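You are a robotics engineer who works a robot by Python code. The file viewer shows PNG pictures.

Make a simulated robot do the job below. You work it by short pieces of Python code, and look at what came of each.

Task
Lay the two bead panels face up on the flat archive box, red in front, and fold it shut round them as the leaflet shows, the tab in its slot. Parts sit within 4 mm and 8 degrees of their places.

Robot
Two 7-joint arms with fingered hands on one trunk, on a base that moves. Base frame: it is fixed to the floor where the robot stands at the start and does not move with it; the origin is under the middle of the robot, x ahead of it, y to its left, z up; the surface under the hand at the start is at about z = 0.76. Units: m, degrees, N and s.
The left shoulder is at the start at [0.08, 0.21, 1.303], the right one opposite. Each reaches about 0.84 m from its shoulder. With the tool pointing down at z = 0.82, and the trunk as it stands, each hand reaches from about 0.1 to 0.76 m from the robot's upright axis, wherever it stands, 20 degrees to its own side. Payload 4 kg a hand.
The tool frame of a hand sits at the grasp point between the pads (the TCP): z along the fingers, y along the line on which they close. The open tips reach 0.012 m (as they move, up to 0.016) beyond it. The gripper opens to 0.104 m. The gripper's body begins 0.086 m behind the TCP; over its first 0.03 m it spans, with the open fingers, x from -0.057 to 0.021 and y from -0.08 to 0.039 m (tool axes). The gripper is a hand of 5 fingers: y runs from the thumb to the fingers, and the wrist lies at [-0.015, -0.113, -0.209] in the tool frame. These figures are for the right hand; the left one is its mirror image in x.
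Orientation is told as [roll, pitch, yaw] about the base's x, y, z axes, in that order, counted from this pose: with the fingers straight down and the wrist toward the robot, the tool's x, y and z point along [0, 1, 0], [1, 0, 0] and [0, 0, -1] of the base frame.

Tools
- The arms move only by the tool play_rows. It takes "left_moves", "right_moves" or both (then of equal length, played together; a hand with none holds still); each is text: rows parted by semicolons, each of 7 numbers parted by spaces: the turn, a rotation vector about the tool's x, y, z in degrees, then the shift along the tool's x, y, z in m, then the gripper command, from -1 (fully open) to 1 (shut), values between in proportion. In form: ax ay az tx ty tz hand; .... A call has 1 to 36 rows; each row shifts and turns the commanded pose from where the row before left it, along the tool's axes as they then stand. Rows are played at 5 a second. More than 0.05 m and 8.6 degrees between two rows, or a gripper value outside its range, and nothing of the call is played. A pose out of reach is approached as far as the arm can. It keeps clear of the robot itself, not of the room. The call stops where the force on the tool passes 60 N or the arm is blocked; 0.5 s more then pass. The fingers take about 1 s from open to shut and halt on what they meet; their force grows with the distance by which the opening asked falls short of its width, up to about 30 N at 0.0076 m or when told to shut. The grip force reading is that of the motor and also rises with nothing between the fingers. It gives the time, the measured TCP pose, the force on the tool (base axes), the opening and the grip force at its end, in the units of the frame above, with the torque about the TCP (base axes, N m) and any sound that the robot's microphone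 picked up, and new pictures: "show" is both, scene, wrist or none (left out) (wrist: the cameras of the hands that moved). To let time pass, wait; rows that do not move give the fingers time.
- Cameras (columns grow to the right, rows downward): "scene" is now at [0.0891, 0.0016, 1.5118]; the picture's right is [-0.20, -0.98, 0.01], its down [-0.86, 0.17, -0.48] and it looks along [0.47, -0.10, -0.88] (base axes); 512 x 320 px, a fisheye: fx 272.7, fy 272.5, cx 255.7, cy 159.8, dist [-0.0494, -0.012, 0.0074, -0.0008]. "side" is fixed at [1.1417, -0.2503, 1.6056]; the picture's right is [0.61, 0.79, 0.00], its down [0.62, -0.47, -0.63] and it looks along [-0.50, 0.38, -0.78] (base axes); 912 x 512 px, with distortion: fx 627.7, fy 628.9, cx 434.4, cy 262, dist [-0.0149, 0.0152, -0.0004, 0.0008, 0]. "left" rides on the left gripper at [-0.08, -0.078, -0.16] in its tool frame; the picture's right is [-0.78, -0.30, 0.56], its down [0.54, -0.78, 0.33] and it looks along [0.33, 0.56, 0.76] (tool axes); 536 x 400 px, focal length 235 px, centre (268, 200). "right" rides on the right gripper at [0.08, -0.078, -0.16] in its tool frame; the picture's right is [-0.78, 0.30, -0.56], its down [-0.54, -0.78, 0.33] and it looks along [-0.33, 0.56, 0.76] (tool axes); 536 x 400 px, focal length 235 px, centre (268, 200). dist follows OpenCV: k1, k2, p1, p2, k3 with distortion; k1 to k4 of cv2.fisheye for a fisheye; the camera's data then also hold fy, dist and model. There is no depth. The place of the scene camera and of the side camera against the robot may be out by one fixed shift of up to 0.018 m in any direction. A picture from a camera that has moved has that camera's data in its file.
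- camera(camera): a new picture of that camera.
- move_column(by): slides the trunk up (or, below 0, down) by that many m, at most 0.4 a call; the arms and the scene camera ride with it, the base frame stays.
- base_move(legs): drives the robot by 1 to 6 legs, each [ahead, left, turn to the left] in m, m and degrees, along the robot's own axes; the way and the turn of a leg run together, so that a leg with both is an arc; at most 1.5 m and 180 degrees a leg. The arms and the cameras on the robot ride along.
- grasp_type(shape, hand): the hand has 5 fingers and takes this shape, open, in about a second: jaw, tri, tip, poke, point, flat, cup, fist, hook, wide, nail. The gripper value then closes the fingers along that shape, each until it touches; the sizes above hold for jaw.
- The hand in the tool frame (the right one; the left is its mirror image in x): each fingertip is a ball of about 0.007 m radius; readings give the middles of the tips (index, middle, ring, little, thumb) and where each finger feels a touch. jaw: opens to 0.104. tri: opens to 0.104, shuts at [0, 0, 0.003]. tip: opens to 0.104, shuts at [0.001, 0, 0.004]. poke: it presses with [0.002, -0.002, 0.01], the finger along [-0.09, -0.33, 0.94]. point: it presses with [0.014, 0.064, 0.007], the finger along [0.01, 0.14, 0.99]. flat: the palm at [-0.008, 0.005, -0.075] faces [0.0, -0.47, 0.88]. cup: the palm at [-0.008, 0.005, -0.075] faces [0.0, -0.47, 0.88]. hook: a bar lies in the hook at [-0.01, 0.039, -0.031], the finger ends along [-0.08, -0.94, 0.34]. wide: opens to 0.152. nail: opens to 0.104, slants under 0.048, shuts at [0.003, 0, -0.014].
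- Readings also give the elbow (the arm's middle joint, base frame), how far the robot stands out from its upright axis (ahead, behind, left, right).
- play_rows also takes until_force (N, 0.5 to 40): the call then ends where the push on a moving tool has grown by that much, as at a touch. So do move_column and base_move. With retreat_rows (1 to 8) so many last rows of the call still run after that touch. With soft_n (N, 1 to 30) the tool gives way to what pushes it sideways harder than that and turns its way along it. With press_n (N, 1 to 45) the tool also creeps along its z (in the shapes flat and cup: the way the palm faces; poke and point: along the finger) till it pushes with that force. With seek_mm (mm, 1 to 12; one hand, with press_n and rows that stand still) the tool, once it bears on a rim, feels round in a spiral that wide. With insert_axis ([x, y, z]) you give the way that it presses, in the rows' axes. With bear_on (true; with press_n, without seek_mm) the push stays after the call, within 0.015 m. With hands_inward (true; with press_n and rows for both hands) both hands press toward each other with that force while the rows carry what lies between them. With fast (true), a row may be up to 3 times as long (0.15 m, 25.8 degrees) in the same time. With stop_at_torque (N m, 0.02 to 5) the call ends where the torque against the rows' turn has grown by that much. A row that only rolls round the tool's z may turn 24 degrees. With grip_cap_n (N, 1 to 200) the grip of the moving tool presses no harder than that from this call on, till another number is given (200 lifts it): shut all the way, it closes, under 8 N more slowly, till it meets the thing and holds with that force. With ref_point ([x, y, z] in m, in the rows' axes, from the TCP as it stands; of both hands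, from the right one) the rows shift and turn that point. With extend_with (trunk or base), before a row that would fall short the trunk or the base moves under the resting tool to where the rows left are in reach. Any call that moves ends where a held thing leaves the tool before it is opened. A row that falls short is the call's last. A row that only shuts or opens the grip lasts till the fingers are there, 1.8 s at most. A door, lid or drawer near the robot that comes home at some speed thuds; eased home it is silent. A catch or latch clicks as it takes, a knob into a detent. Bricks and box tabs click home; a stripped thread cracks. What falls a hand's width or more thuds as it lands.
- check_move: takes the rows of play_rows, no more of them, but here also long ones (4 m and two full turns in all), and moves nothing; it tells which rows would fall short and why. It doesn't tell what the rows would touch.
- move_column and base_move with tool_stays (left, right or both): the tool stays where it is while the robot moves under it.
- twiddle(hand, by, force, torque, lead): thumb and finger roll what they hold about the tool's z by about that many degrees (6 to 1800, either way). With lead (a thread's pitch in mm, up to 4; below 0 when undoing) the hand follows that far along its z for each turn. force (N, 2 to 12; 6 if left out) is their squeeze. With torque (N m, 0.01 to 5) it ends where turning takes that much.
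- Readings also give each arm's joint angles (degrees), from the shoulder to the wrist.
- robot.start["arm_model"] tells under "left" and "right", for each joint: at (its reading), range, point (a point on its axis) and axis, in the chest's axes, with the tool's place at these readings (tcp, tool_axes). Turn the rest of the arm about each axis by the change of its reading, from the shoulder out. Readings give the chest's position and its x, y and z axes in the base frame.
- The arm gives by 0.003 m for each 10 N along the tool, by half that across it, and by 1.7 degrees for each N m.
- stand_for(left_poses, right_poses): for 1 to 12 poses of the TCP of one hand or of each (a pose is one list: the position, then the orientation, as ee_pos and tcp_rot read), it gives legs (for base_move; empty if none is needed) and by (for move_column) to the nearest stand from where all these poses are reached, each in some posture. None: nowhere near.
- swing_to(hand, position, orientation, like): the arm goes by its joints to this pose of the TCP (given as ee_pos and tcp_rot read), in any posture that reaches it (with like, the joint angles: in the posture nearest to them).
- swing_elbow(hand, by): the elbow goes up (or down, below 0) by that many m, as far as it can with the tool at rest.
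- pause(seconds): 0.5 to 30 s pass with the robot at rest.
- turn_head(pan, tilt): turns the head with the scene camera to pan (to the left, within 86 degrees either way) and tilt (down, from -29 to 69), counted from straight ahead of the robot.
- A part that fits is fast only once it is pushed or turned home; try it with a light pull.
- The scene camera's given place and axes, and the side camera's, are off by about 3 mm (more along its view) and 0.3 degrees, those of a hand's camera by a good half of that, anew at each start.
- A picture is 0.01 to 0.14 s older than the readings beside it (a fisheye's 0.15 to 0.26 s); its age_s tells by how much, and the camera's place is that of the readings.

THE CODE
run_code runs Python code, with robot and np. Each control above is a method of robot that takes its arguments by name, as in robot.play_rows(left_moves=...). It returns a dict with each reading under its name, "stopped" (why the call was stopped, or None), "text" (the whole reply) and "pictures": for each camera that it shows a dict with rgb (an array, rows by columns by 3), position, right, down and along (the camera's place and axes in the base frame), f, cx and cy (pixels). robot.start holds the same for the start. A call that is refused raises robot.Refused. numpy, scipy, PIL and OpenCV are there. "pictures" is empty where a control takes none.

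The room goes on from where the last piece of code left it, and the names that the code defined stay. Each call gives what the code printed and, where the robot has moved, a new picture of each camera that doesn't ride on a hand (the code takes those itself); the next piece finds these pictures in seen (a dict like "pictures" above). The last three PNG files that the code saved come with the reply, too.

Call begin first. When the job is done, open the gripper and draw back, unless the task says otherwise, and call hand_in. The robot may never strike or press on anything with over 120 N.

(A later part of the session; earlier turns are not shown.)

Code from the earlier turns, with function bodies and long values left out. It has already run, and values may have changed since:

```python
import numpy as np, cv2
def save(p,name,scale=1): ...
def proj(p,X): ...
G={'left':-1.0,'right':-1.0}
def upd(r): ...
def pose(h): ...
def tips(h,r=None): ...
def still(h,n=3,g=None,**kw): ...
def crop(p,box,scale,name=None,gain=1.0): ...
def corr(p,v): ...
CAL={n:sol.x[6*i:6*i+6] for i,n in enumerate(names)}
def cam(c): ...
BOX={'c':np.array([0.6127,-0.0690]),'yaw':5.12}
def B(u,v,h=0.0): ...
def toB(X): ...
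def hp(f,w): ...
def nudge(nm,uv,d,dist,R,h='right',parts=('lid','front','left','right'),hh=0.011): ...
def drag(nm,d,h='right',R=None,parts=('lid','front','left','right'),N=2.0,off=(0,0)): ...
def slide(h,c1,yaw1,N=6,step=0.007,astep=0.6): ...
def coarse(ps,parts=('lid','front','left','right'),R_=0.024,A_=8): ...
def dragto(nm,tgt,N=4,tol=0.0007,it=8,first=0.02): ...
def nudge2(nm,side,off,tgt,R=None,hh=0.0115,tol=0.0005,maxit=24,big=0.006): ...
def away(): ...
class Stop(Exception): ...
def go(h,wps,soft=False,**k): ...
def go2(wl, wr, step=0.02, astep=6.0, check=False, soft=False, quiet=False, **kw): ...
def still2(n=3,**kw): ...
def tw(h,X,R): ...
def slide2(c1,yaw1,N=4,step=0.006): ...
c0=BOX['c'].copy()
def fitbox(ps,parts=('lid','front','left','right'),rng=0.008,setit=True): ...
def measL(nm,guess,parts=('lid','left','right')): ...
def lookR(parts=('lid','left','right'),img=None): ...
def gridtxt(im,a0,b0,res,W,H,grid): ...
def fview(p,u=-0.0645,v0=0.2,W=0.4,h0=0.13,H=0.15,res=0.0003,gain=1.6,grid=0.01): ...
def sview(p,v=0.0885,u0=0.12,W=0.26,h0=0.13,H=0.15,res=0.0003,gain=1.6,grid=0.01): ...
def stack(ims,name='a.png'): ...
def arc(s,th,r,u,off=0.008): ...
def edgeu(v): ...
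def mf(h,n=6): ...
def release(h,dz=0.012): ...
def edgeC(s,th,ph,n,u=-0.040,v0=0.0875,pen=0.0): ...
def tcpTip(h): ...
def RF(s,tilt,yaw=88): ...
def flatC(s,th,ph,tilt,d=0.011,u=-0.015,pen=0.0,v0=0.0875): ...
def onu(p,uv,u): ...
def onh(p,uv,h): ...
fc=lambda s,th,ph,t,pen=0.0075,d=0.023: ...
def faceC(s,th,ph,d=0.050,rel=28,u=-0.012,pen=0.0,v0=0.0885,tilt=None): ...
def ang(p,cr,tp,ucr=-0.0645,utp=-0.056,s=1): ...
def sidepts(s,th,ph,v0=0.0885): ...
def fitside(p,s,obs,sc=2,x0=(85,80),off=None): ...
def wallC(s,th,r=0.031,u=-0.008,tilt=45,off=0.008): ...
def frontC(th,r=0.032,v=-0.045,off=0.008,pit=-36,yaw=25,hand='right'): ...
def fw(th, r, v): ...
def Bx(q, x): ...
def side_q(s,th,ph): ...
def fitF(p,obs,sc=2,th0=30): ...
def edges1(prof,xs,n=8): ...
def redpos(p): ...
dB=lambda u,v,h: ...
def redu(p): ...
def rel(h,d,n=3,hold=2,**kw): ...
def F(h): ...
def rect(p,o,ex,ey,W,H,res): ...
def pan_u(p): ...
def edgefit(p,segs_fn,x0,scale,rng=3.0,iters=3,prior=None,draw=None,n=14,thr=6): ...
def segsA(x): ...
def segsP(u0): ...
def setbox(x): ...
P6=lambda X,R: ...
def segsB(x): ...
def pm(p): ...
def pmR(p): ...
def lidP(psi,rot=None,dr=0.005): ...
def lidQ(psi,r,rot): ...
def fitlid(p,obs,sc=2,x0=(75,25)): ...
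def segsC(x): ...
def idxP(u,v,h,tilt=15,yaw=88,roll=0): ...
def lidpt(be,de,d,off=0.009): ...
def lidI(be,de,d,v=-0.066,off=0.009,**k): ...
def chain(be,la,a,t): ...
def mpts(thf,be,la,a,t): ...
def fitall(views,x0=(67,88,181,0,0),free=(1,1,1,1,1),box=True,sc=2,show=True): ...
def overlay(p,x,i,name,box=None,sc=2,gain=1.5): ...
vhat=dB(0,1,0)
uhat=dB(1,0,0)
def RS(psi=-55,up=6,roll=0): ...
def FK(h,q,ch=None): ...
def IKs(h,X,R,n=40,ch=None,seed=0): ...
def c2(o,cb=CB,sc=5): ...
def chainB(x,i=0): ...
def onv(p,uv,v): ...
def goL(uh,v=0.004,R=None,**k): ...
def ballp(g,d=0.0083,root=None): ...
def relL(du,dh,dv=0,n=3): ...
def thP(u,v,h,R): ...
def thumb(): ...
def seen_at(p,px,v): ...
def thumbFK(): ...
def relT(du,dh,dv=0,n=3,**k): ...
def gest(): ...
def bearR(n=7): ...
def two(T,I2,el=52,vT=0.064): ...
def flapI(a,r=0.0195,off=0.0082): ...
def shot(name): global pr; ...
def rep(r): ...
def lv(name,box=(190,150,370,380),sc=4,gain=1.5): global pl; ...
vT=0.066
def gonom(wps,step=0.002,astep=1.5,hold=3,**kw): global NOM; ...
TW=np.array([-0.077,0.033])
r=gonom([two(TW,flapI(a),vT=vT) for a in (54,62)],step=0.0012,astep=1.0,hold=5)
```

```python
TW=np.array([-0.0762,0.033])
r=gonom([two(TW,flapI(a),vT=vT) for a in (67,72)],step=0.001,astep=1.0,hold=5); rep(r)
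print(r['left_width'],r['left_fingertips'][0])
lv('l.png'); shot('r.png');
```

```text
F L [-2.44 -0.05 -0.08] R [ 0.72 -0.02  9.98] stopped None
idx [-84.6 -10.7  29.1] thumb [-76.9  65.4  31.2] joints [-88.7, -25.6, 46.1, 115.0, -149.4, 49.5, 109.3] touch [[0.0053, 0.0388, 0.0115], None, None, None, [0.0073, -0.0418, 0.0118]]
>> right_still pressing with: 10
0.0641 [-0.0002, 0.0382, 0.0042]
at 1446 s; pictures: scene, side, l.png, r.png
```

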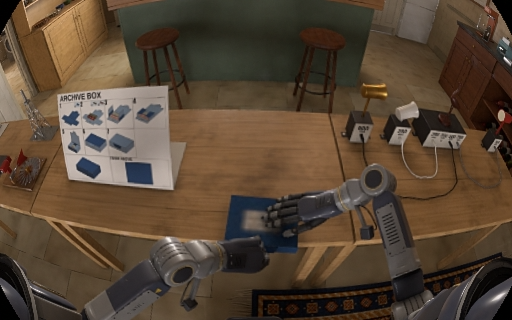

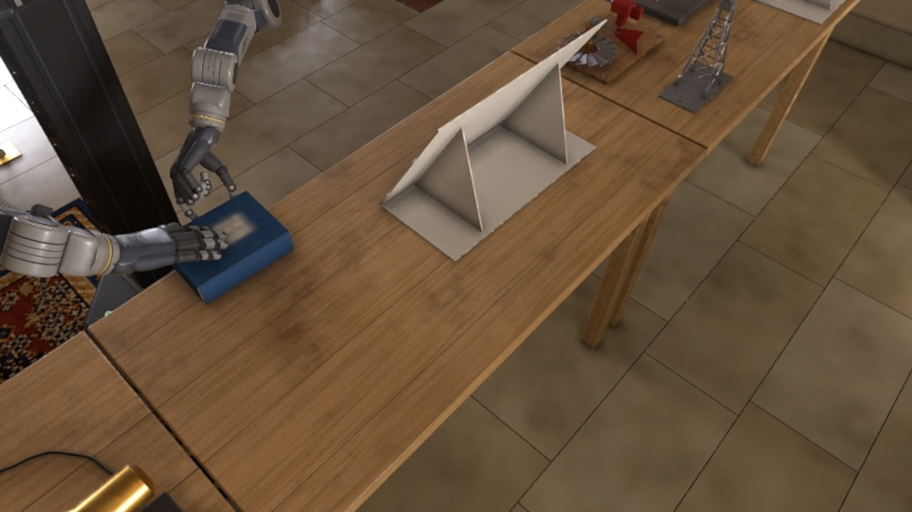

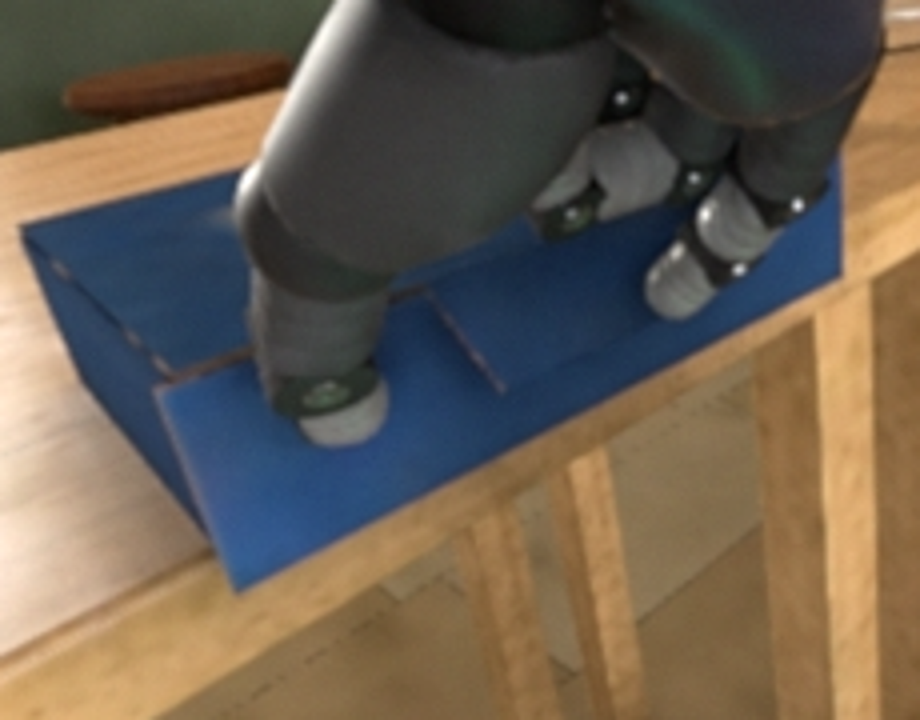

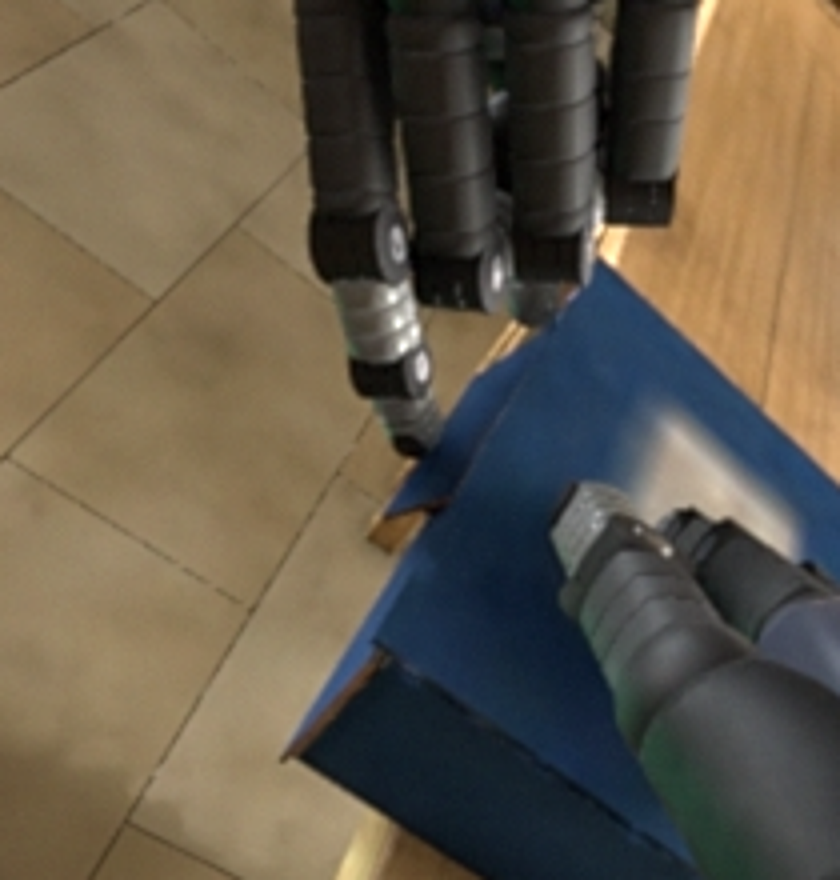

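```python
r=gonom([two(TW,flapI(a,r=0.0185),vT=vT) for a in (77,82)],step=0.001,astep=1.0,hold=5); rep(r)
print(r['left_width'],r['left_fingertips'][0])
print([l for l in r['text'].split('\n') if not l.startswith(('left_','right_'))])
lv('l.png'); shot('r.png');
```

```text
F L [-2.04 -0.73  0.99] R [1.2  0.11 9.95] stopped None
idx [-80.9  -9.9  27.8] thumb [-77.   65.1  33.3] joints [-87.0, -24.1, 44.1, 115.2, -154.2, 50.4, 112.4] touch [[0.0053, 0.0399, 0.0115], None, None, None, None]
>> right_still pressing with: 10
0.0601 [-0.0001, 0.0369, 0.0038]
['t: 1448.5', "left joints allow a turn about the tool's z of: [40.0, -20.0]", 'trunk travel left (down, up): [-0.563, 0.277]', 'robot x, y, heading: [-0.0549, -0.1883, 11.2]', 'stands out: [0.484, 0.27, 0.436, 0.368]', 'chest position: [-0.0605, -0.1651, 1.1899]', 'chest axes: [[0.98, 0.199, -0.0007], [-0.1989, 0.9798, -0.0204], [-0.0034, 0.0201, 0.9998]]', 'head pan, tilt: [-0.1, 50.0]', 'stops so far: 1']
at 1449 s; pictures: scene, side, l.png, r.png
```

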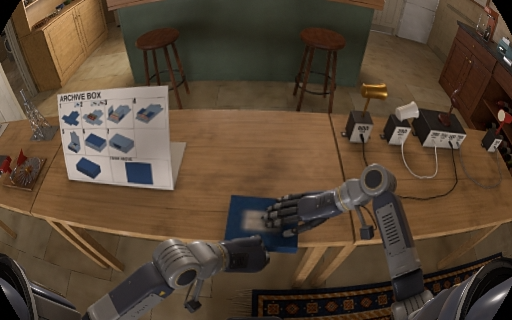

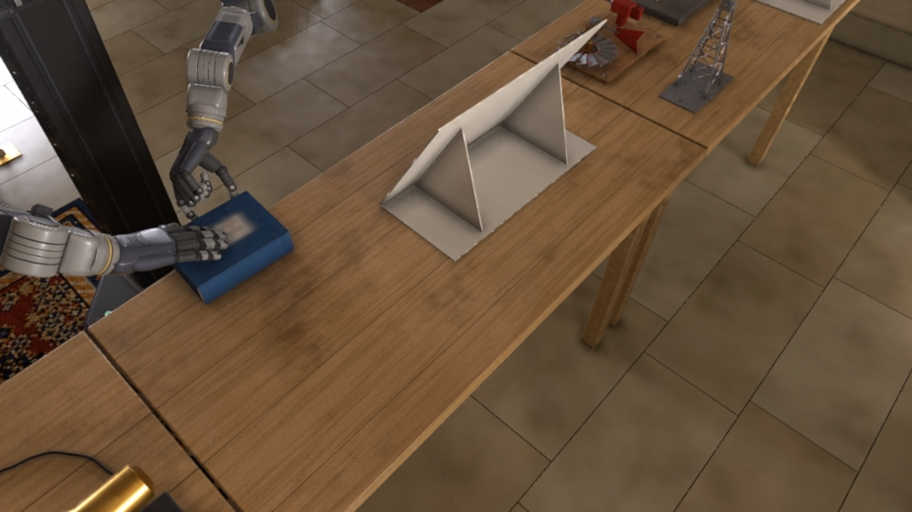

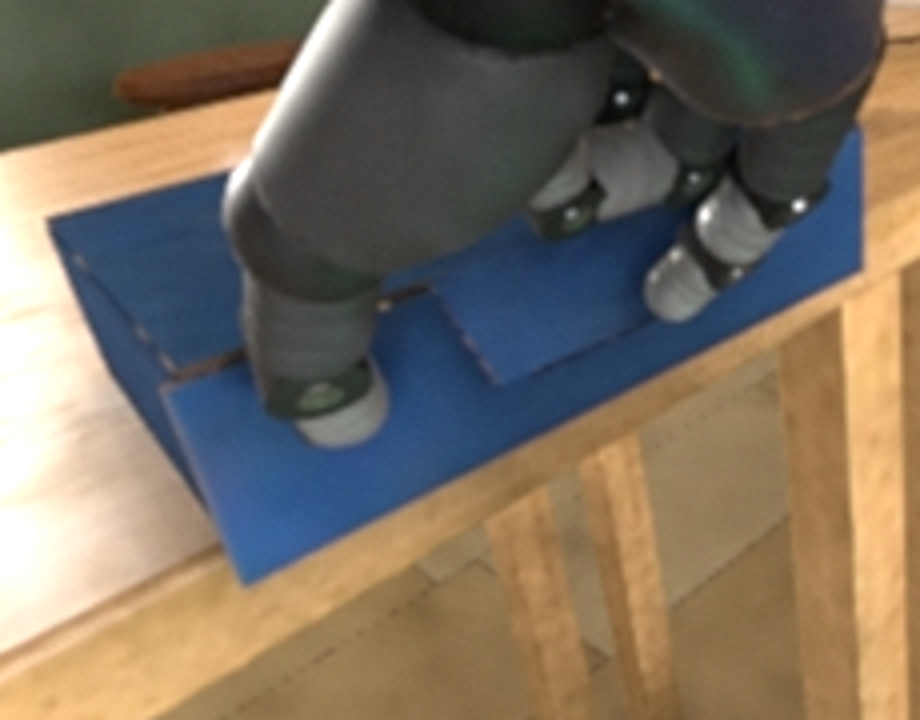

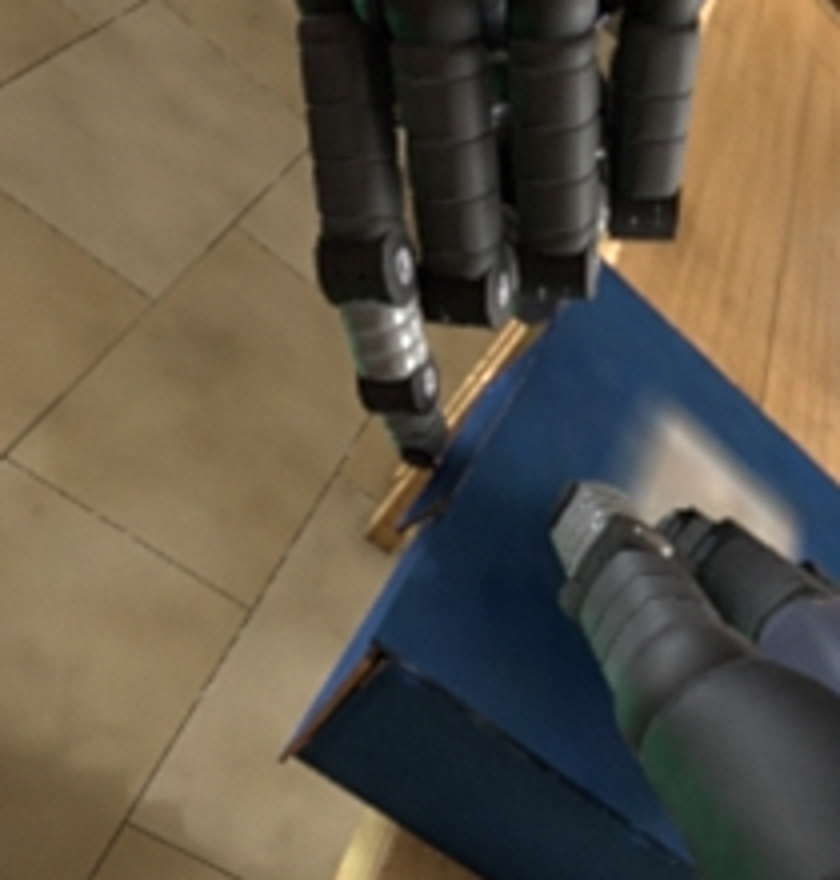

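```python
def snd(r): print([l for l in r['text'].split('\n') if not l.startswith(('left_','right_','chest','head','trunk','stands','robot x','left joints','right joints'))])
TW=np.array([-0.0752,0.033])
r=gonom([two(TW,(-0.0775,0.0268),vT=vT)],step=0.001,astep=1.0,hold=5); rep(r); snd(r)
print(r['left_width'],r['left_fingertips'][0])
lv('l.png'); shot('r.png');
```

```text
F L [-4.13 -0.02  2.2 ] R [1.43 0.68 9.74] stopped None
idx [-79.6 -10.3  27. ] thumb [-76.8  65.3  33.3] joints [-85.9, -22.5, 42.4, 115.4, -158.5, 51.9, 115.0] touch [[0.0049, 0.0402, 0.0107], None, None, None, None]
>> right_still pressing with: 10
>> heard: click
['t: 1450.3', 'heard: click', 'stops so far: 1']
0.0621 [-0.0001, 0.0369, 0.0038]
at 1450 s; pictures: scene, side, l.png, r.png
```

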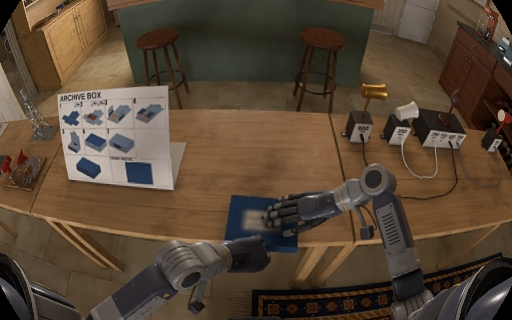

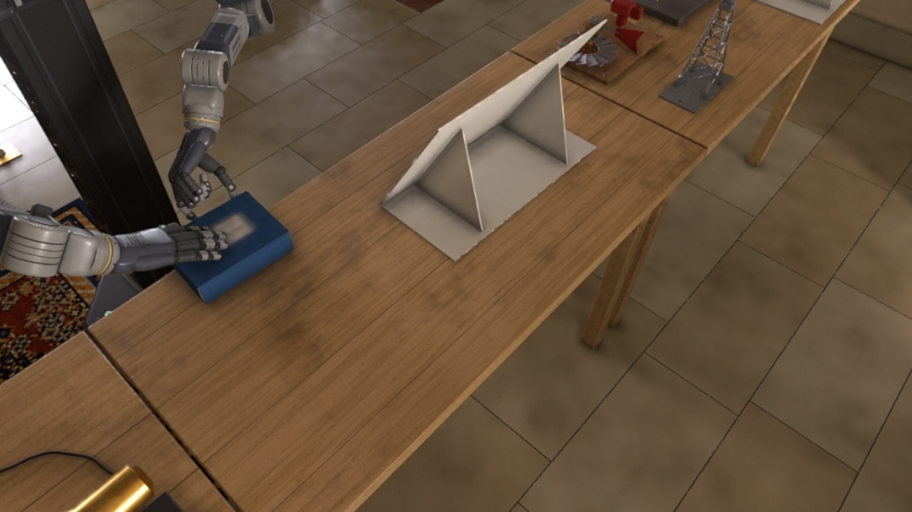

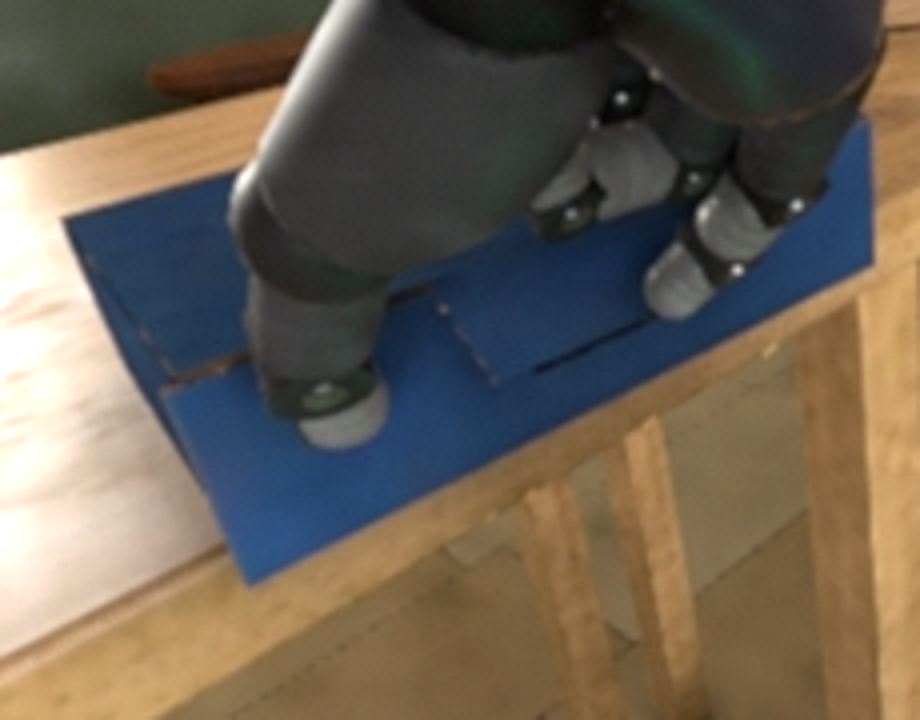

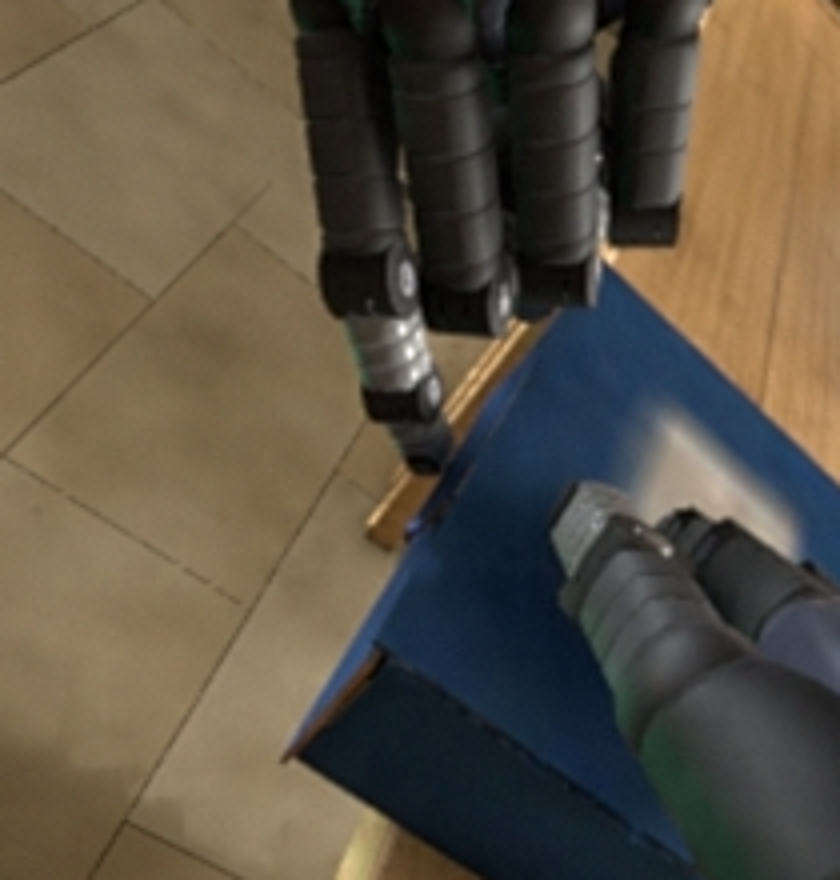

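```python
r=rel('left',dB(-0.008,0,0),6,3); rep(r); snd(r)
r=rel('left',dB(-0.022,0,0),6,3); rep(r); snd(r)
lv('l.png',box=(190,130,390,400),sc=4); shot('r.png');
```

```text
F L [ 0.32 -0.04  0.15] R [ 1.08  0.96 10.45] stopped None
idx [-85.2  -9.7  27.6] thumb [-82.3  66.8  33.3] joints [-85.8, -23.9, 40.6, 116.0, -160.3, 50.8, 117.6] touch None
>> right_still pressing with: 10
['t: 1452.2', 'stops so far: 1']
F L [-0.41  0.08  0.14] R [ 1.26  0.26 10.02] stopped None
idx [-108.1  -11.    27.1] thumb [-105.2   65.5   32.8] joints [-81.8, -26.9, 33.0, 118.7, -164.5, 49.0, 121.9] touch None
>> right_still pressing with: 10
['t: 1454.1', 'stops so far: 1']
at 1454 s; pictures: scene, side, l.png, r.png
```

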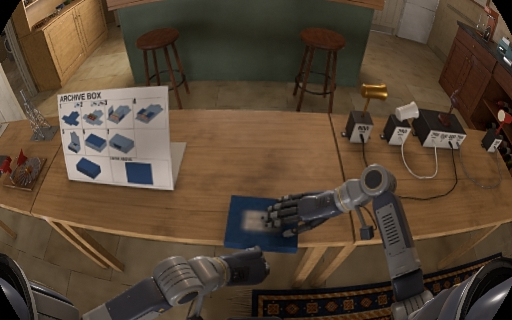

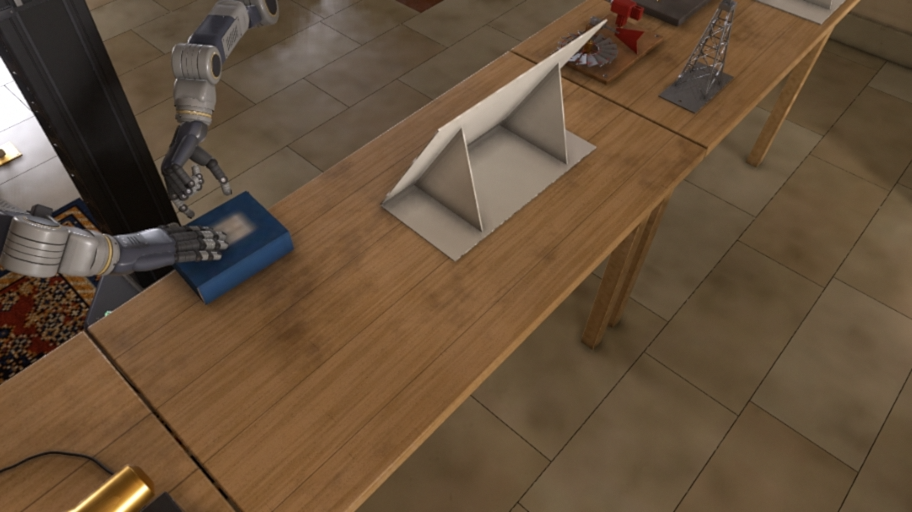

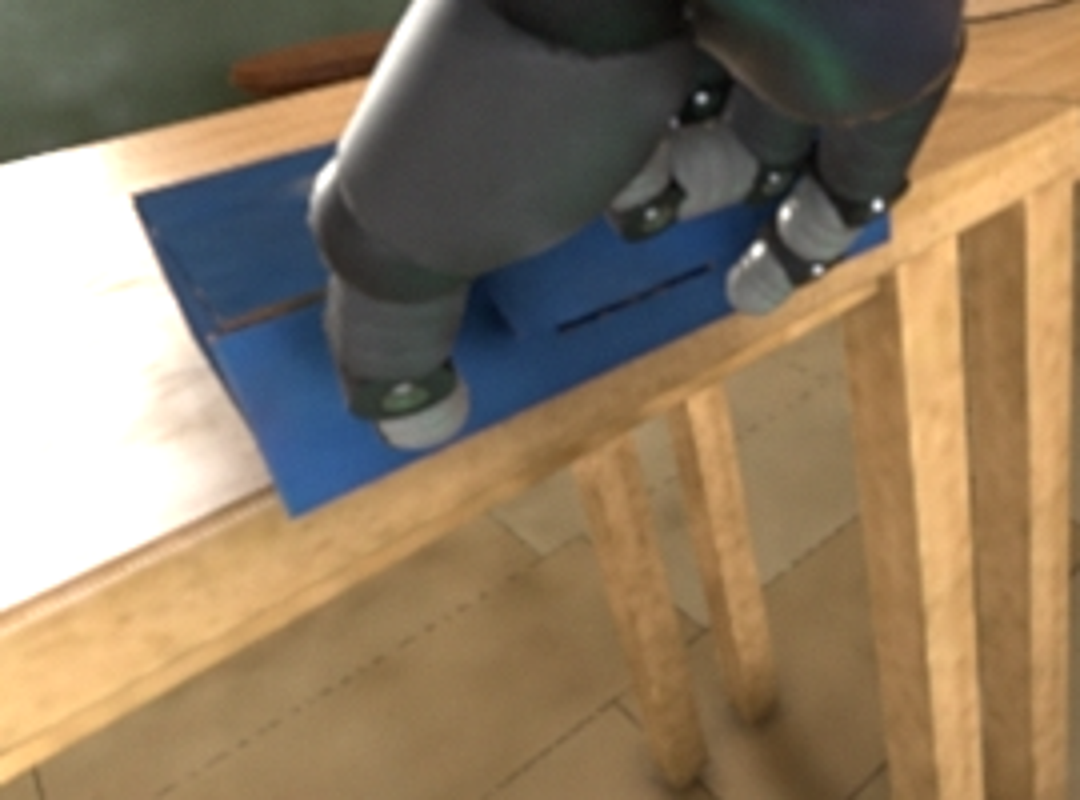

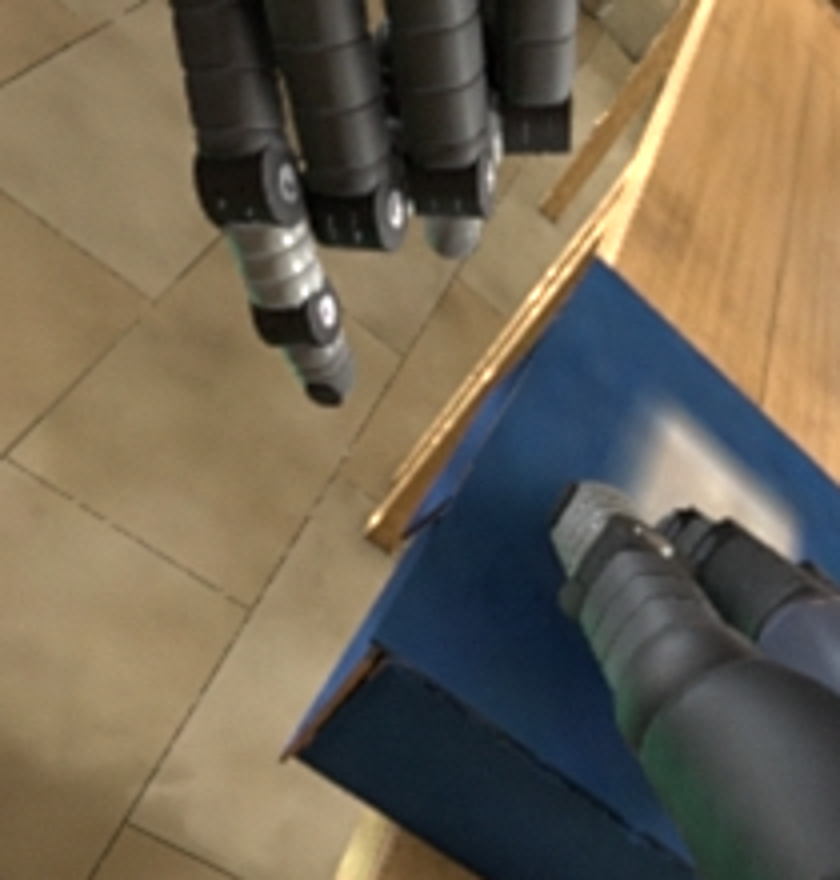

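```python
for d in (0.004,0.004,0.004,0.006):
    r=rel('right',dB(0,0,d),4,3); print(np.round(toB(tips('right')[1])*1000,1),r.get('right_mean force'),r.get('right_touch')); snd(r)
lv('l.png',box=(190,130,390,400),sc=4); shot('r.png');
```

```text
[ 2.3 -4.9 51.8] [1.15, 1.5, 8.15] [None, [-0.0104, 0.1051, -0.0136], None, None, None]
['t: 1456.0', 'stops so far: 1']
[ 0.5 -4.8 52.3] [1.08, 1.06, 5.21] [None, [-0.0098, 0.1052, -0.0136], None, None, None]
['t: 1457.9', 'stops so far: 1']
[-0.9 -6.2 53.2] [0.4, 0.72, 1.83] [None, [-0.0102, 0.1039, -0.0118], None, None, None]
['t: 1459.8', 'stops so far: 1']
[ 0.3 -5.2 59.6] [-0.21, 0.34, 0.07] None
['t: 1461.3', 'stops so far: 1']
at 1461 s; pictures: scene, side, l.png, r.png
```

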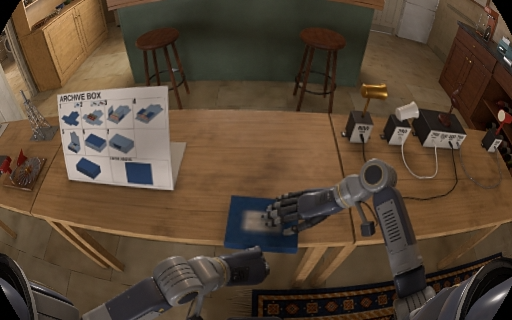

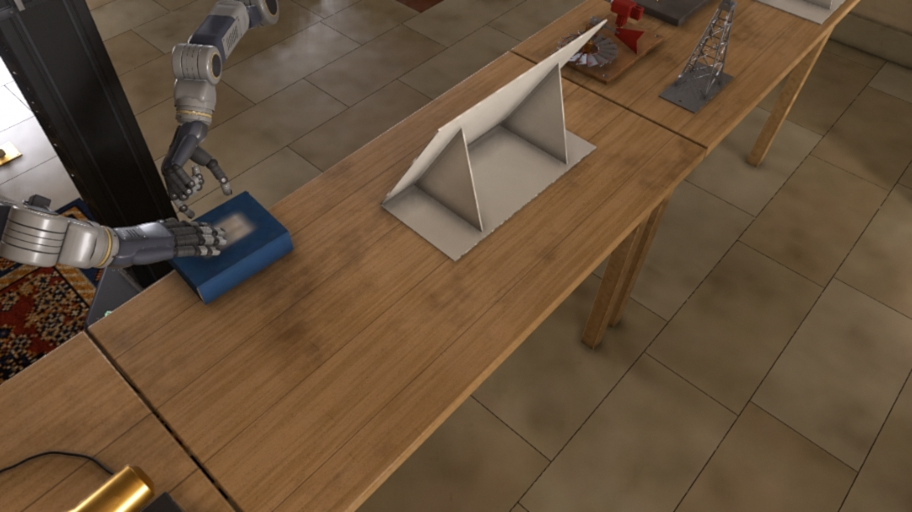

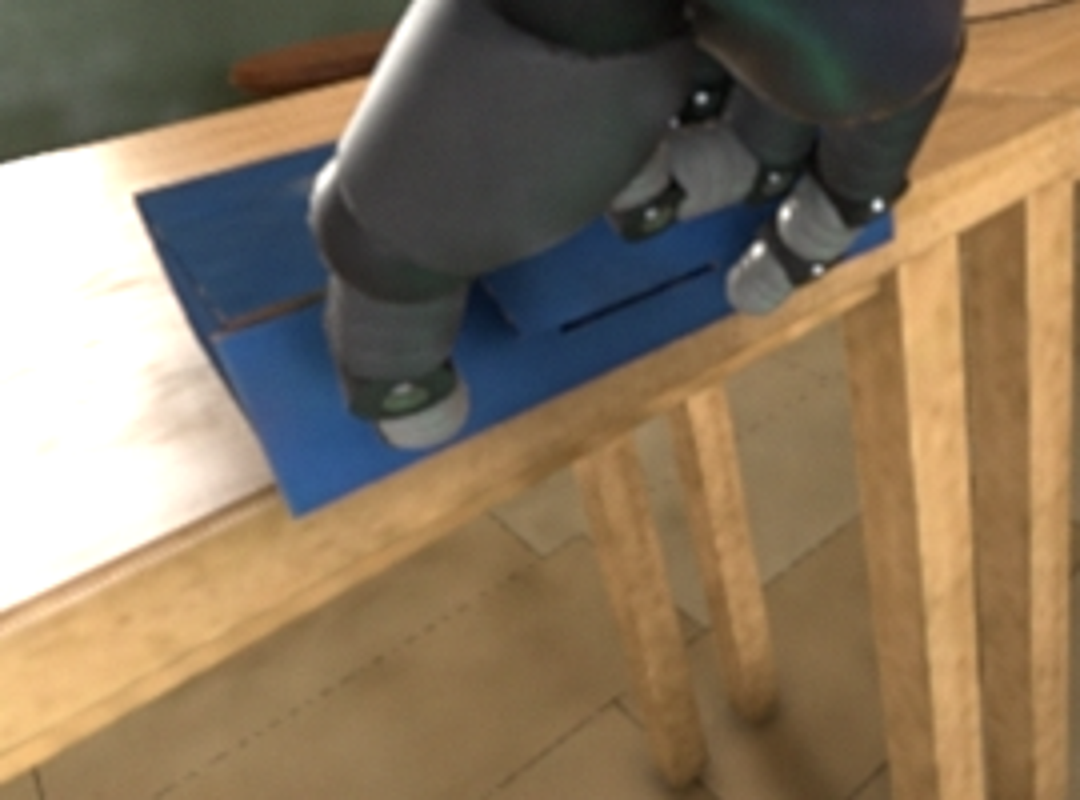

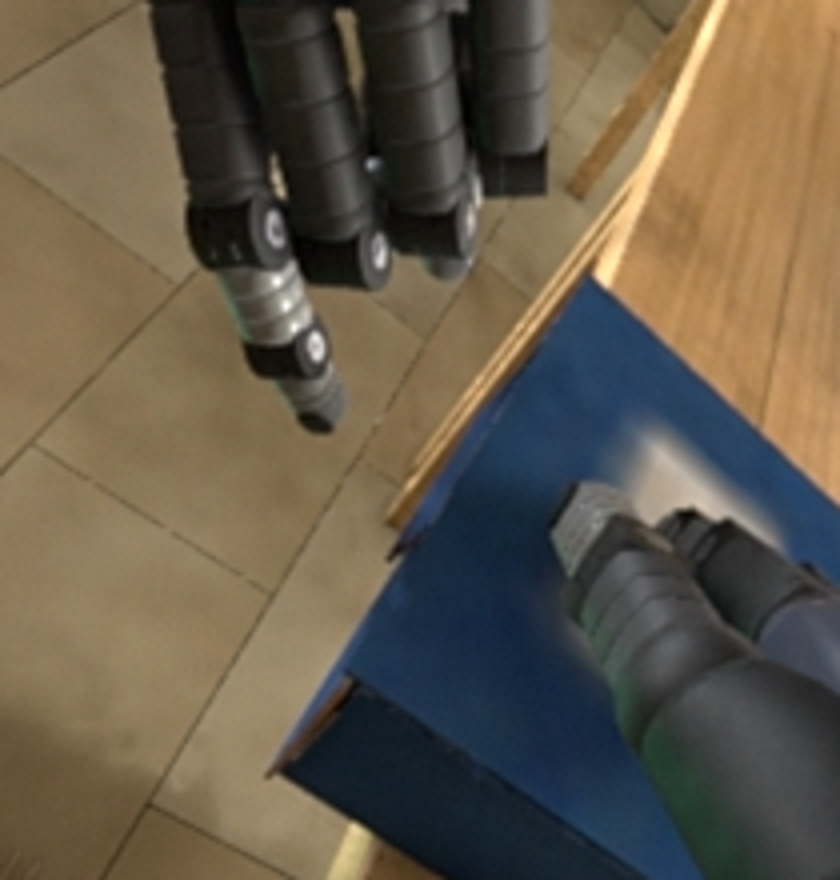

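```python
r=rel('right',dB(0,-0.02,0.05),8,2); print(np.round(toB(tips('right')[1])*1000,1),r.get('right_mean force')); snd(r)
p0=robot.start['pictures']
print(p0.keys())
save(p0['side'],'s0.png'); save(p0['scene'],'c0.png',2)
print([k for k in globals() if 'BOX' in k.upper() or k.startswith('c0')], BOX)
pr=cam('right'); save(pr,'r.png',2)
```

```text
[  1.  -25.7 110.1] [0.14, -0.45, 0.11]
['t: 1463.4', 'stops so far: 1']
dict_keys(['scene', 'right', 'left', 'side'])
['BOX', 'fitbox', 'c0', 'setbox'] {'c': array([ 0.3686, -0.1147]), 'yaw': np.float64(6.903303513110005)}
at 1463 s; pictures: scene, side, s0.png, c0.png, r.png
```

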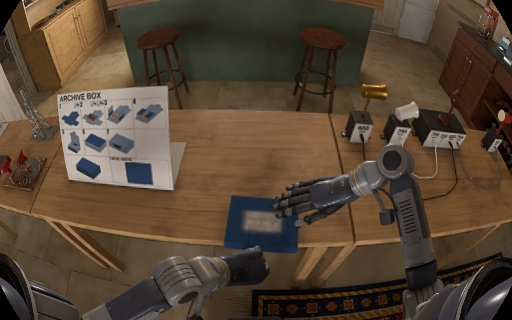

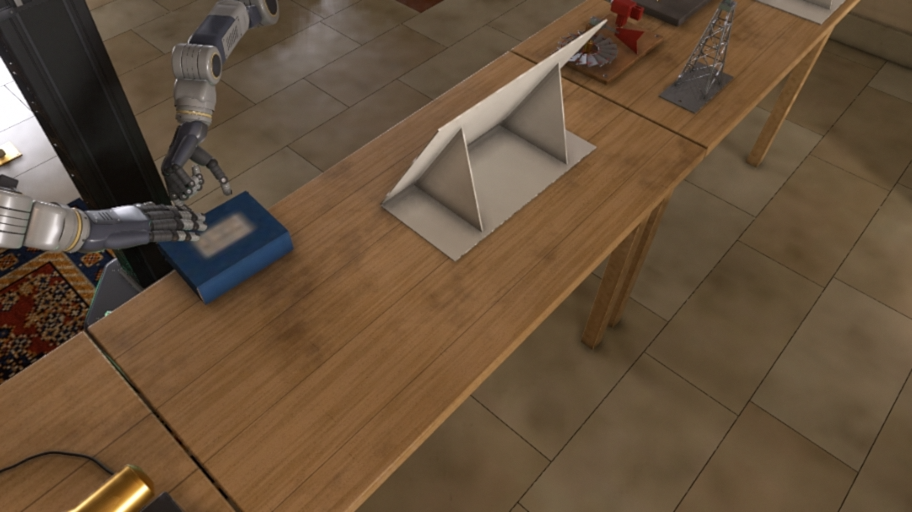

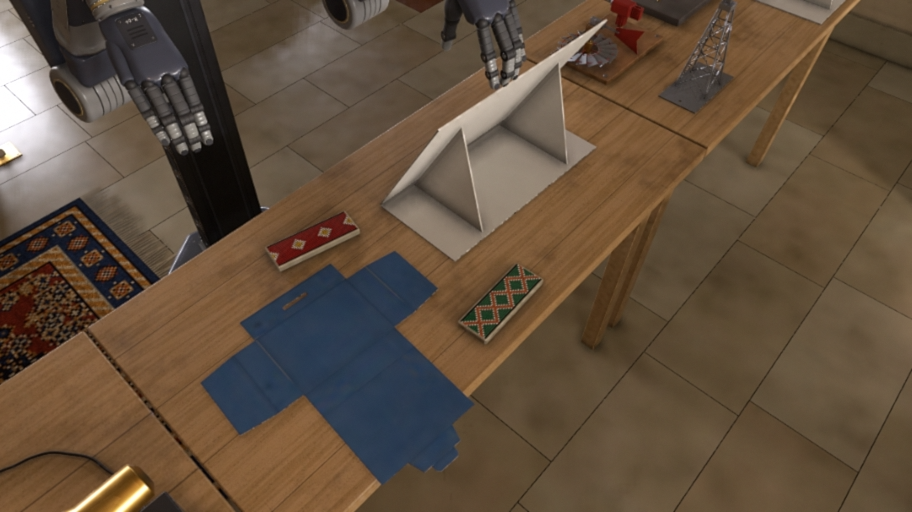

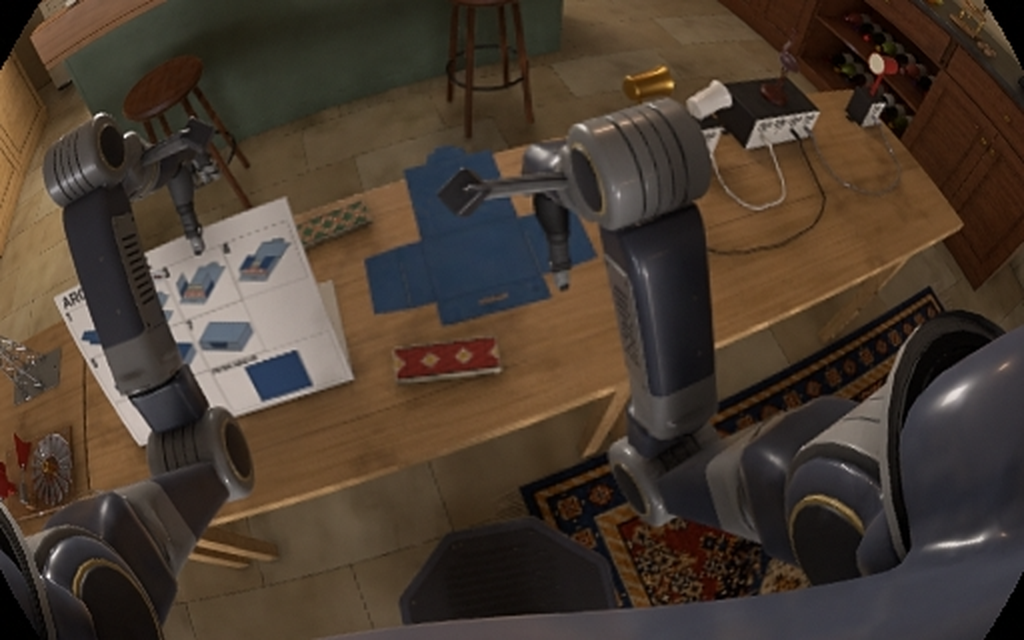

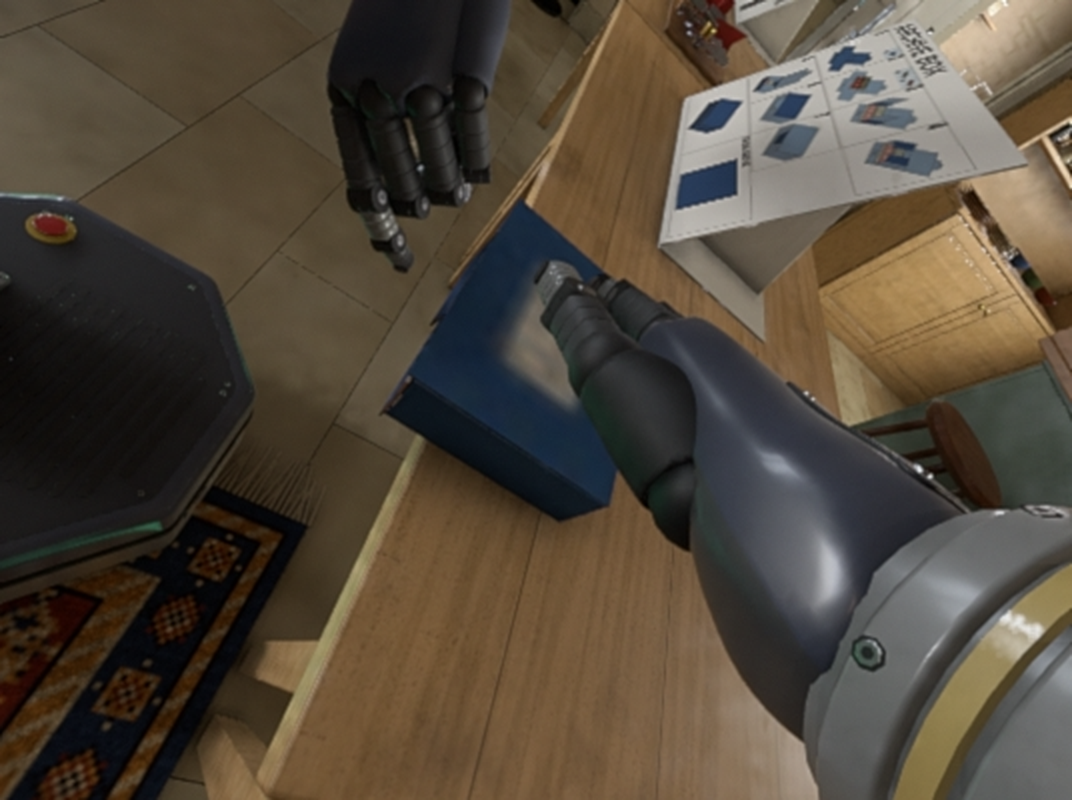

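```python
print(c0)
ps=corr(p0['side'],CAL['side'])
crop(ps,(190,240,490,490),4,'s0.png',gain=1.3)
ps2=cam('side'); crop(ps2,(140,170,320,320),6,'s1.png',gain=1.3);
```

```text
[ 0.4528 -0.1062]
at 1463 s; pictures: s0.png, s1.png
```

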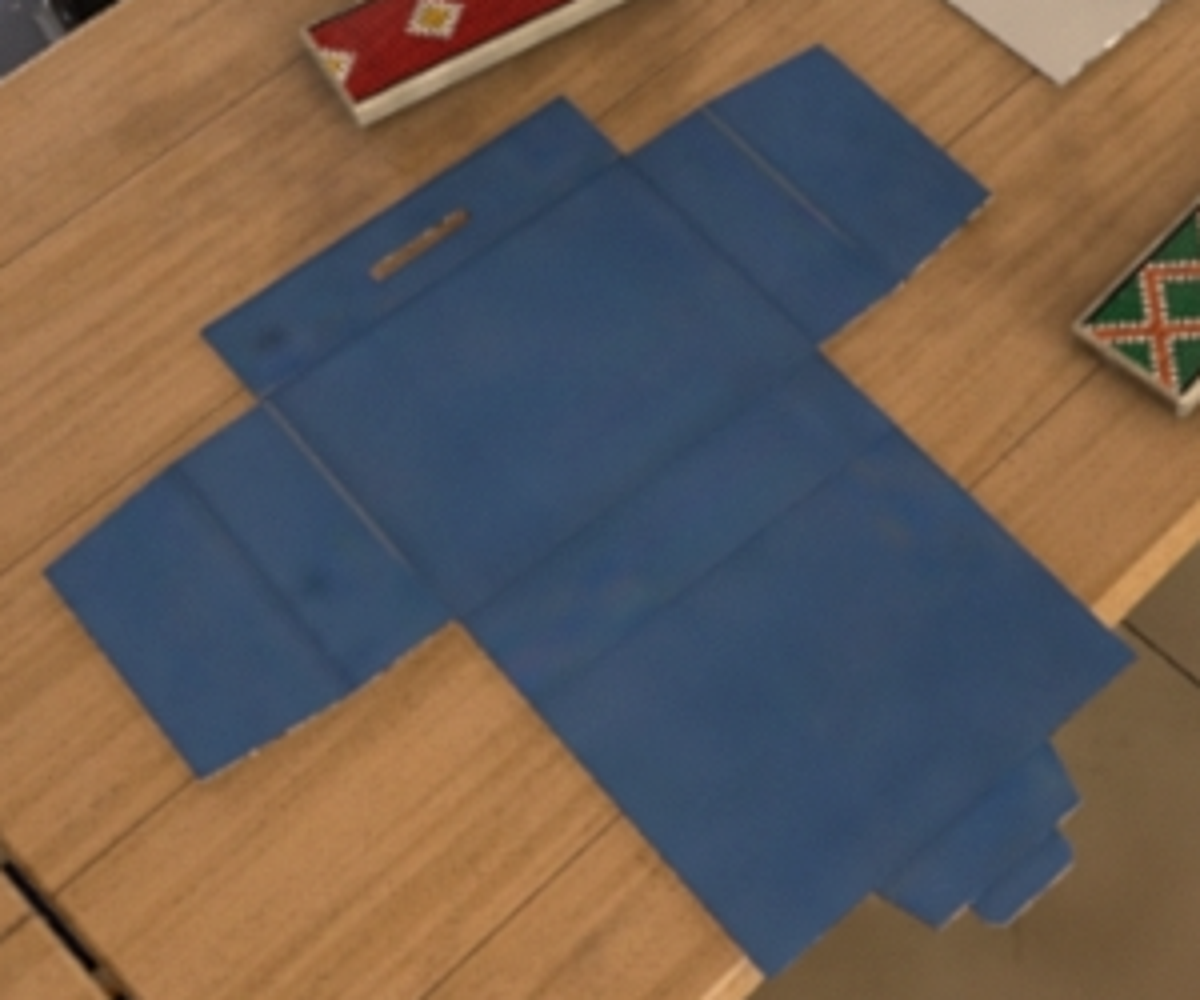

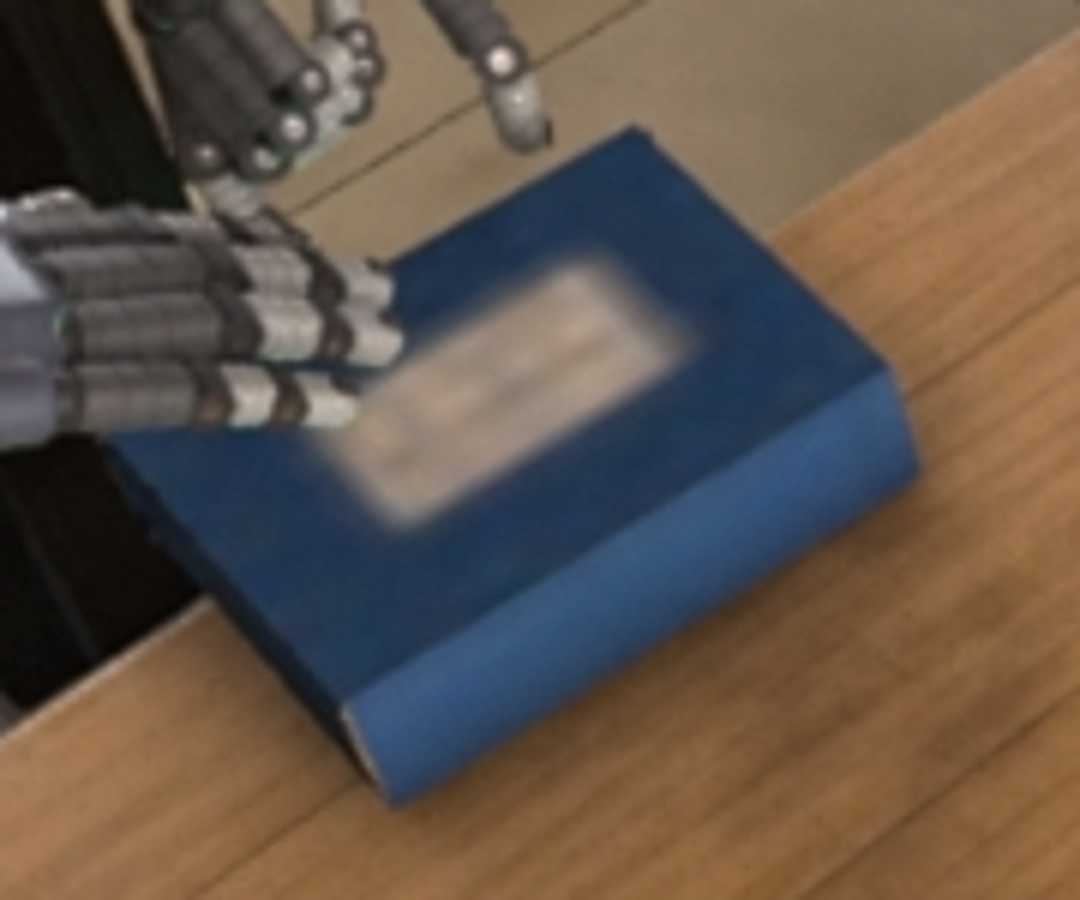

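```python
from scipy.optimize import least_squares
def onh(p,px,h=0.0):
    f=lambda x: np.ravel(proj(p,B(x[0],x[1],h)))[:2]-np.array(px)
    return least_squares(f,[0,0]).x
cs=[(262,400),(627,157),(820,347),(455,622)]
P=np.array([onh(ps,(190+c[0]/4-0.5,240+c[1]/4-0.5),0.001) for c in cs]); print(np.round(P*1000,1),P.mean(0)*1000)
d=(P[1]+P[2]-P[0]-P[3]); print('yaw rel',np.degrees(np.arctan2(-d[0],d[1])))
for c in [(398,805),(918,468)]: print(np.round(onh(ps2,(140+c[0]/6-0.5,170+c[1]/6-0.5),0.0)*1000,1))
for c in [(345,705),(888,365),(635,126)]: print(np.round(onh(ps2,(140+c[0]/6-0.5,170+c[1]/6-0.5),0.046)*1000,1))
print(robot.start['arm_model']['left'][4] if isinstance(robot.start['arm_model']['left'],list) else robot.start['arm_model']['left'])
```

```text
[[180.4 -71.2]
 [187.3 108.8]
 [315.8 103.3]
 [311.3 -74.8]] [248.7072  16.5465]
yaw rel -1.8305975189747241
[ 64.6 -89.9]
[65.8 85.3]
[ 64.  -90.8]
[65.9 84.6]
[-66.9  87.1]
{'at': [12.88, 38.7, -4.34, 97.78, 7.42, -99.77, -5.13], 'range': [[-107.0, 107.0], [-66.0, 124.0], [-147.0, 147.0], [2.0, 147.0], [-164.0, 164.0], [-115.0, 115.0], [-172.0, 172.0]], 'point': [[0.0909, 0.1953, 0.0702], [0.0903, 0.196, 0.0002], [0.1446, 0.2093, -0.0704], [0.2557, 0.2385, -0.2473], [0.3081, 0.2422, -0.1644], [0.4491, 0.2569, -0.0178], [0.4905, 0.2582, -0.0743]], 'axis': [[0.0079, -0.0107, 0.9999], [0.2228, -0.9748, -0.0122], [-0.6034, -0.1478, 0.7837], [0.1642, -0.9846, -0.0592], [-0.6915, -0.0721, -0.7188], [0.0719, -0.9969, 0.0308], [-0.5911, -0.0177, 0.8064]], 'slides': [False, False, False, False, False, False, False], 'tcp': [0.5598, 0.2466, -0.2288], 'tool_axes': [[0.0002, 0.9998, 0.0221], [0.9999, 0.0001, -0.0133], [-0.0133, 0.0221, -0.9997]]}
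at 1463 s; pictures: none, as the robot has not moved
```

```python
X,R=pose('right')
r=go('right',[(X+dB(-0.03,-0.10,0.07),R)],step=0.015,quiet=True); print(r['right_joint angles'])
r=rel('left',dB(-0.005,0,0.005),2,0)
r=still('left',6,g=-1); print(r['left_fingertips'])
It2=np.array(r['left_fingertips'][0]); Tt2=np.array(r['left_fingertips'][4])
def pushP(u,v=0.0,h=0.026,el=45):
    y=-vhat; z=uhat*np.cos(np.radians(el))-np.array([0,0,np.sin(np.radians(el))])
    Rw=np.stack([np.cross(y,z),y,z],1)
    yt=(It2-Tt2)/np.linalg.norm(It2-Tt2); zt=np.array([0,0,1.0]); zt=zt-yt*(zt@yt); zt/=np.linalg.norm(zt); Rt=np.stack([np.cross(yt,zt),yt,zt],1)
    R=Rw@Rt.T; return B(u,v,h)-R@((It2+Tt2)/2),R
print(np.round(uhat,3),np.round(vhat,3))
for el in (45,52):
    go('left',[pushP(-0.10,el=el),pushP(-0.078,el=el),pushP(0.172,0.017,el=el)],check=True)
```

```text
[76.7, 47.9, -67.8, 99.6, 89.7, -101.5, -67.9]
[[-0.0005, 0.058, 0.002], [0.0086, -0.0048, -0.0471], [0.025, -0.007, -0.0551], [0.0361, -0.0079, -0.0621], [-0.0002, -0.0592, 0.0022]]
[0.993 0.12  0.   ] [-0.12   0.993  0.   ]
every row is in reach
left fingertips at the last pose, as now bent (base frame): [[0.546, -0.137, 0.789], [0.51, -0.079, 0.83], [0.516, -0.075, 0.847], [0.518, -0.074, 0.859], [0.532, -0.021, 0.789]]
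every row is in reach
left fingertips at the last pose, as now bent (base frame): [[0.545, -0.137, 0.789], [0.515, -0.078, 0.833], [0.522, -0.074, 0.849], [0.526, -0.073, 0.861], [0.531, -0.021, 0.789]]
at 1473 s; pictures: scene, side
```

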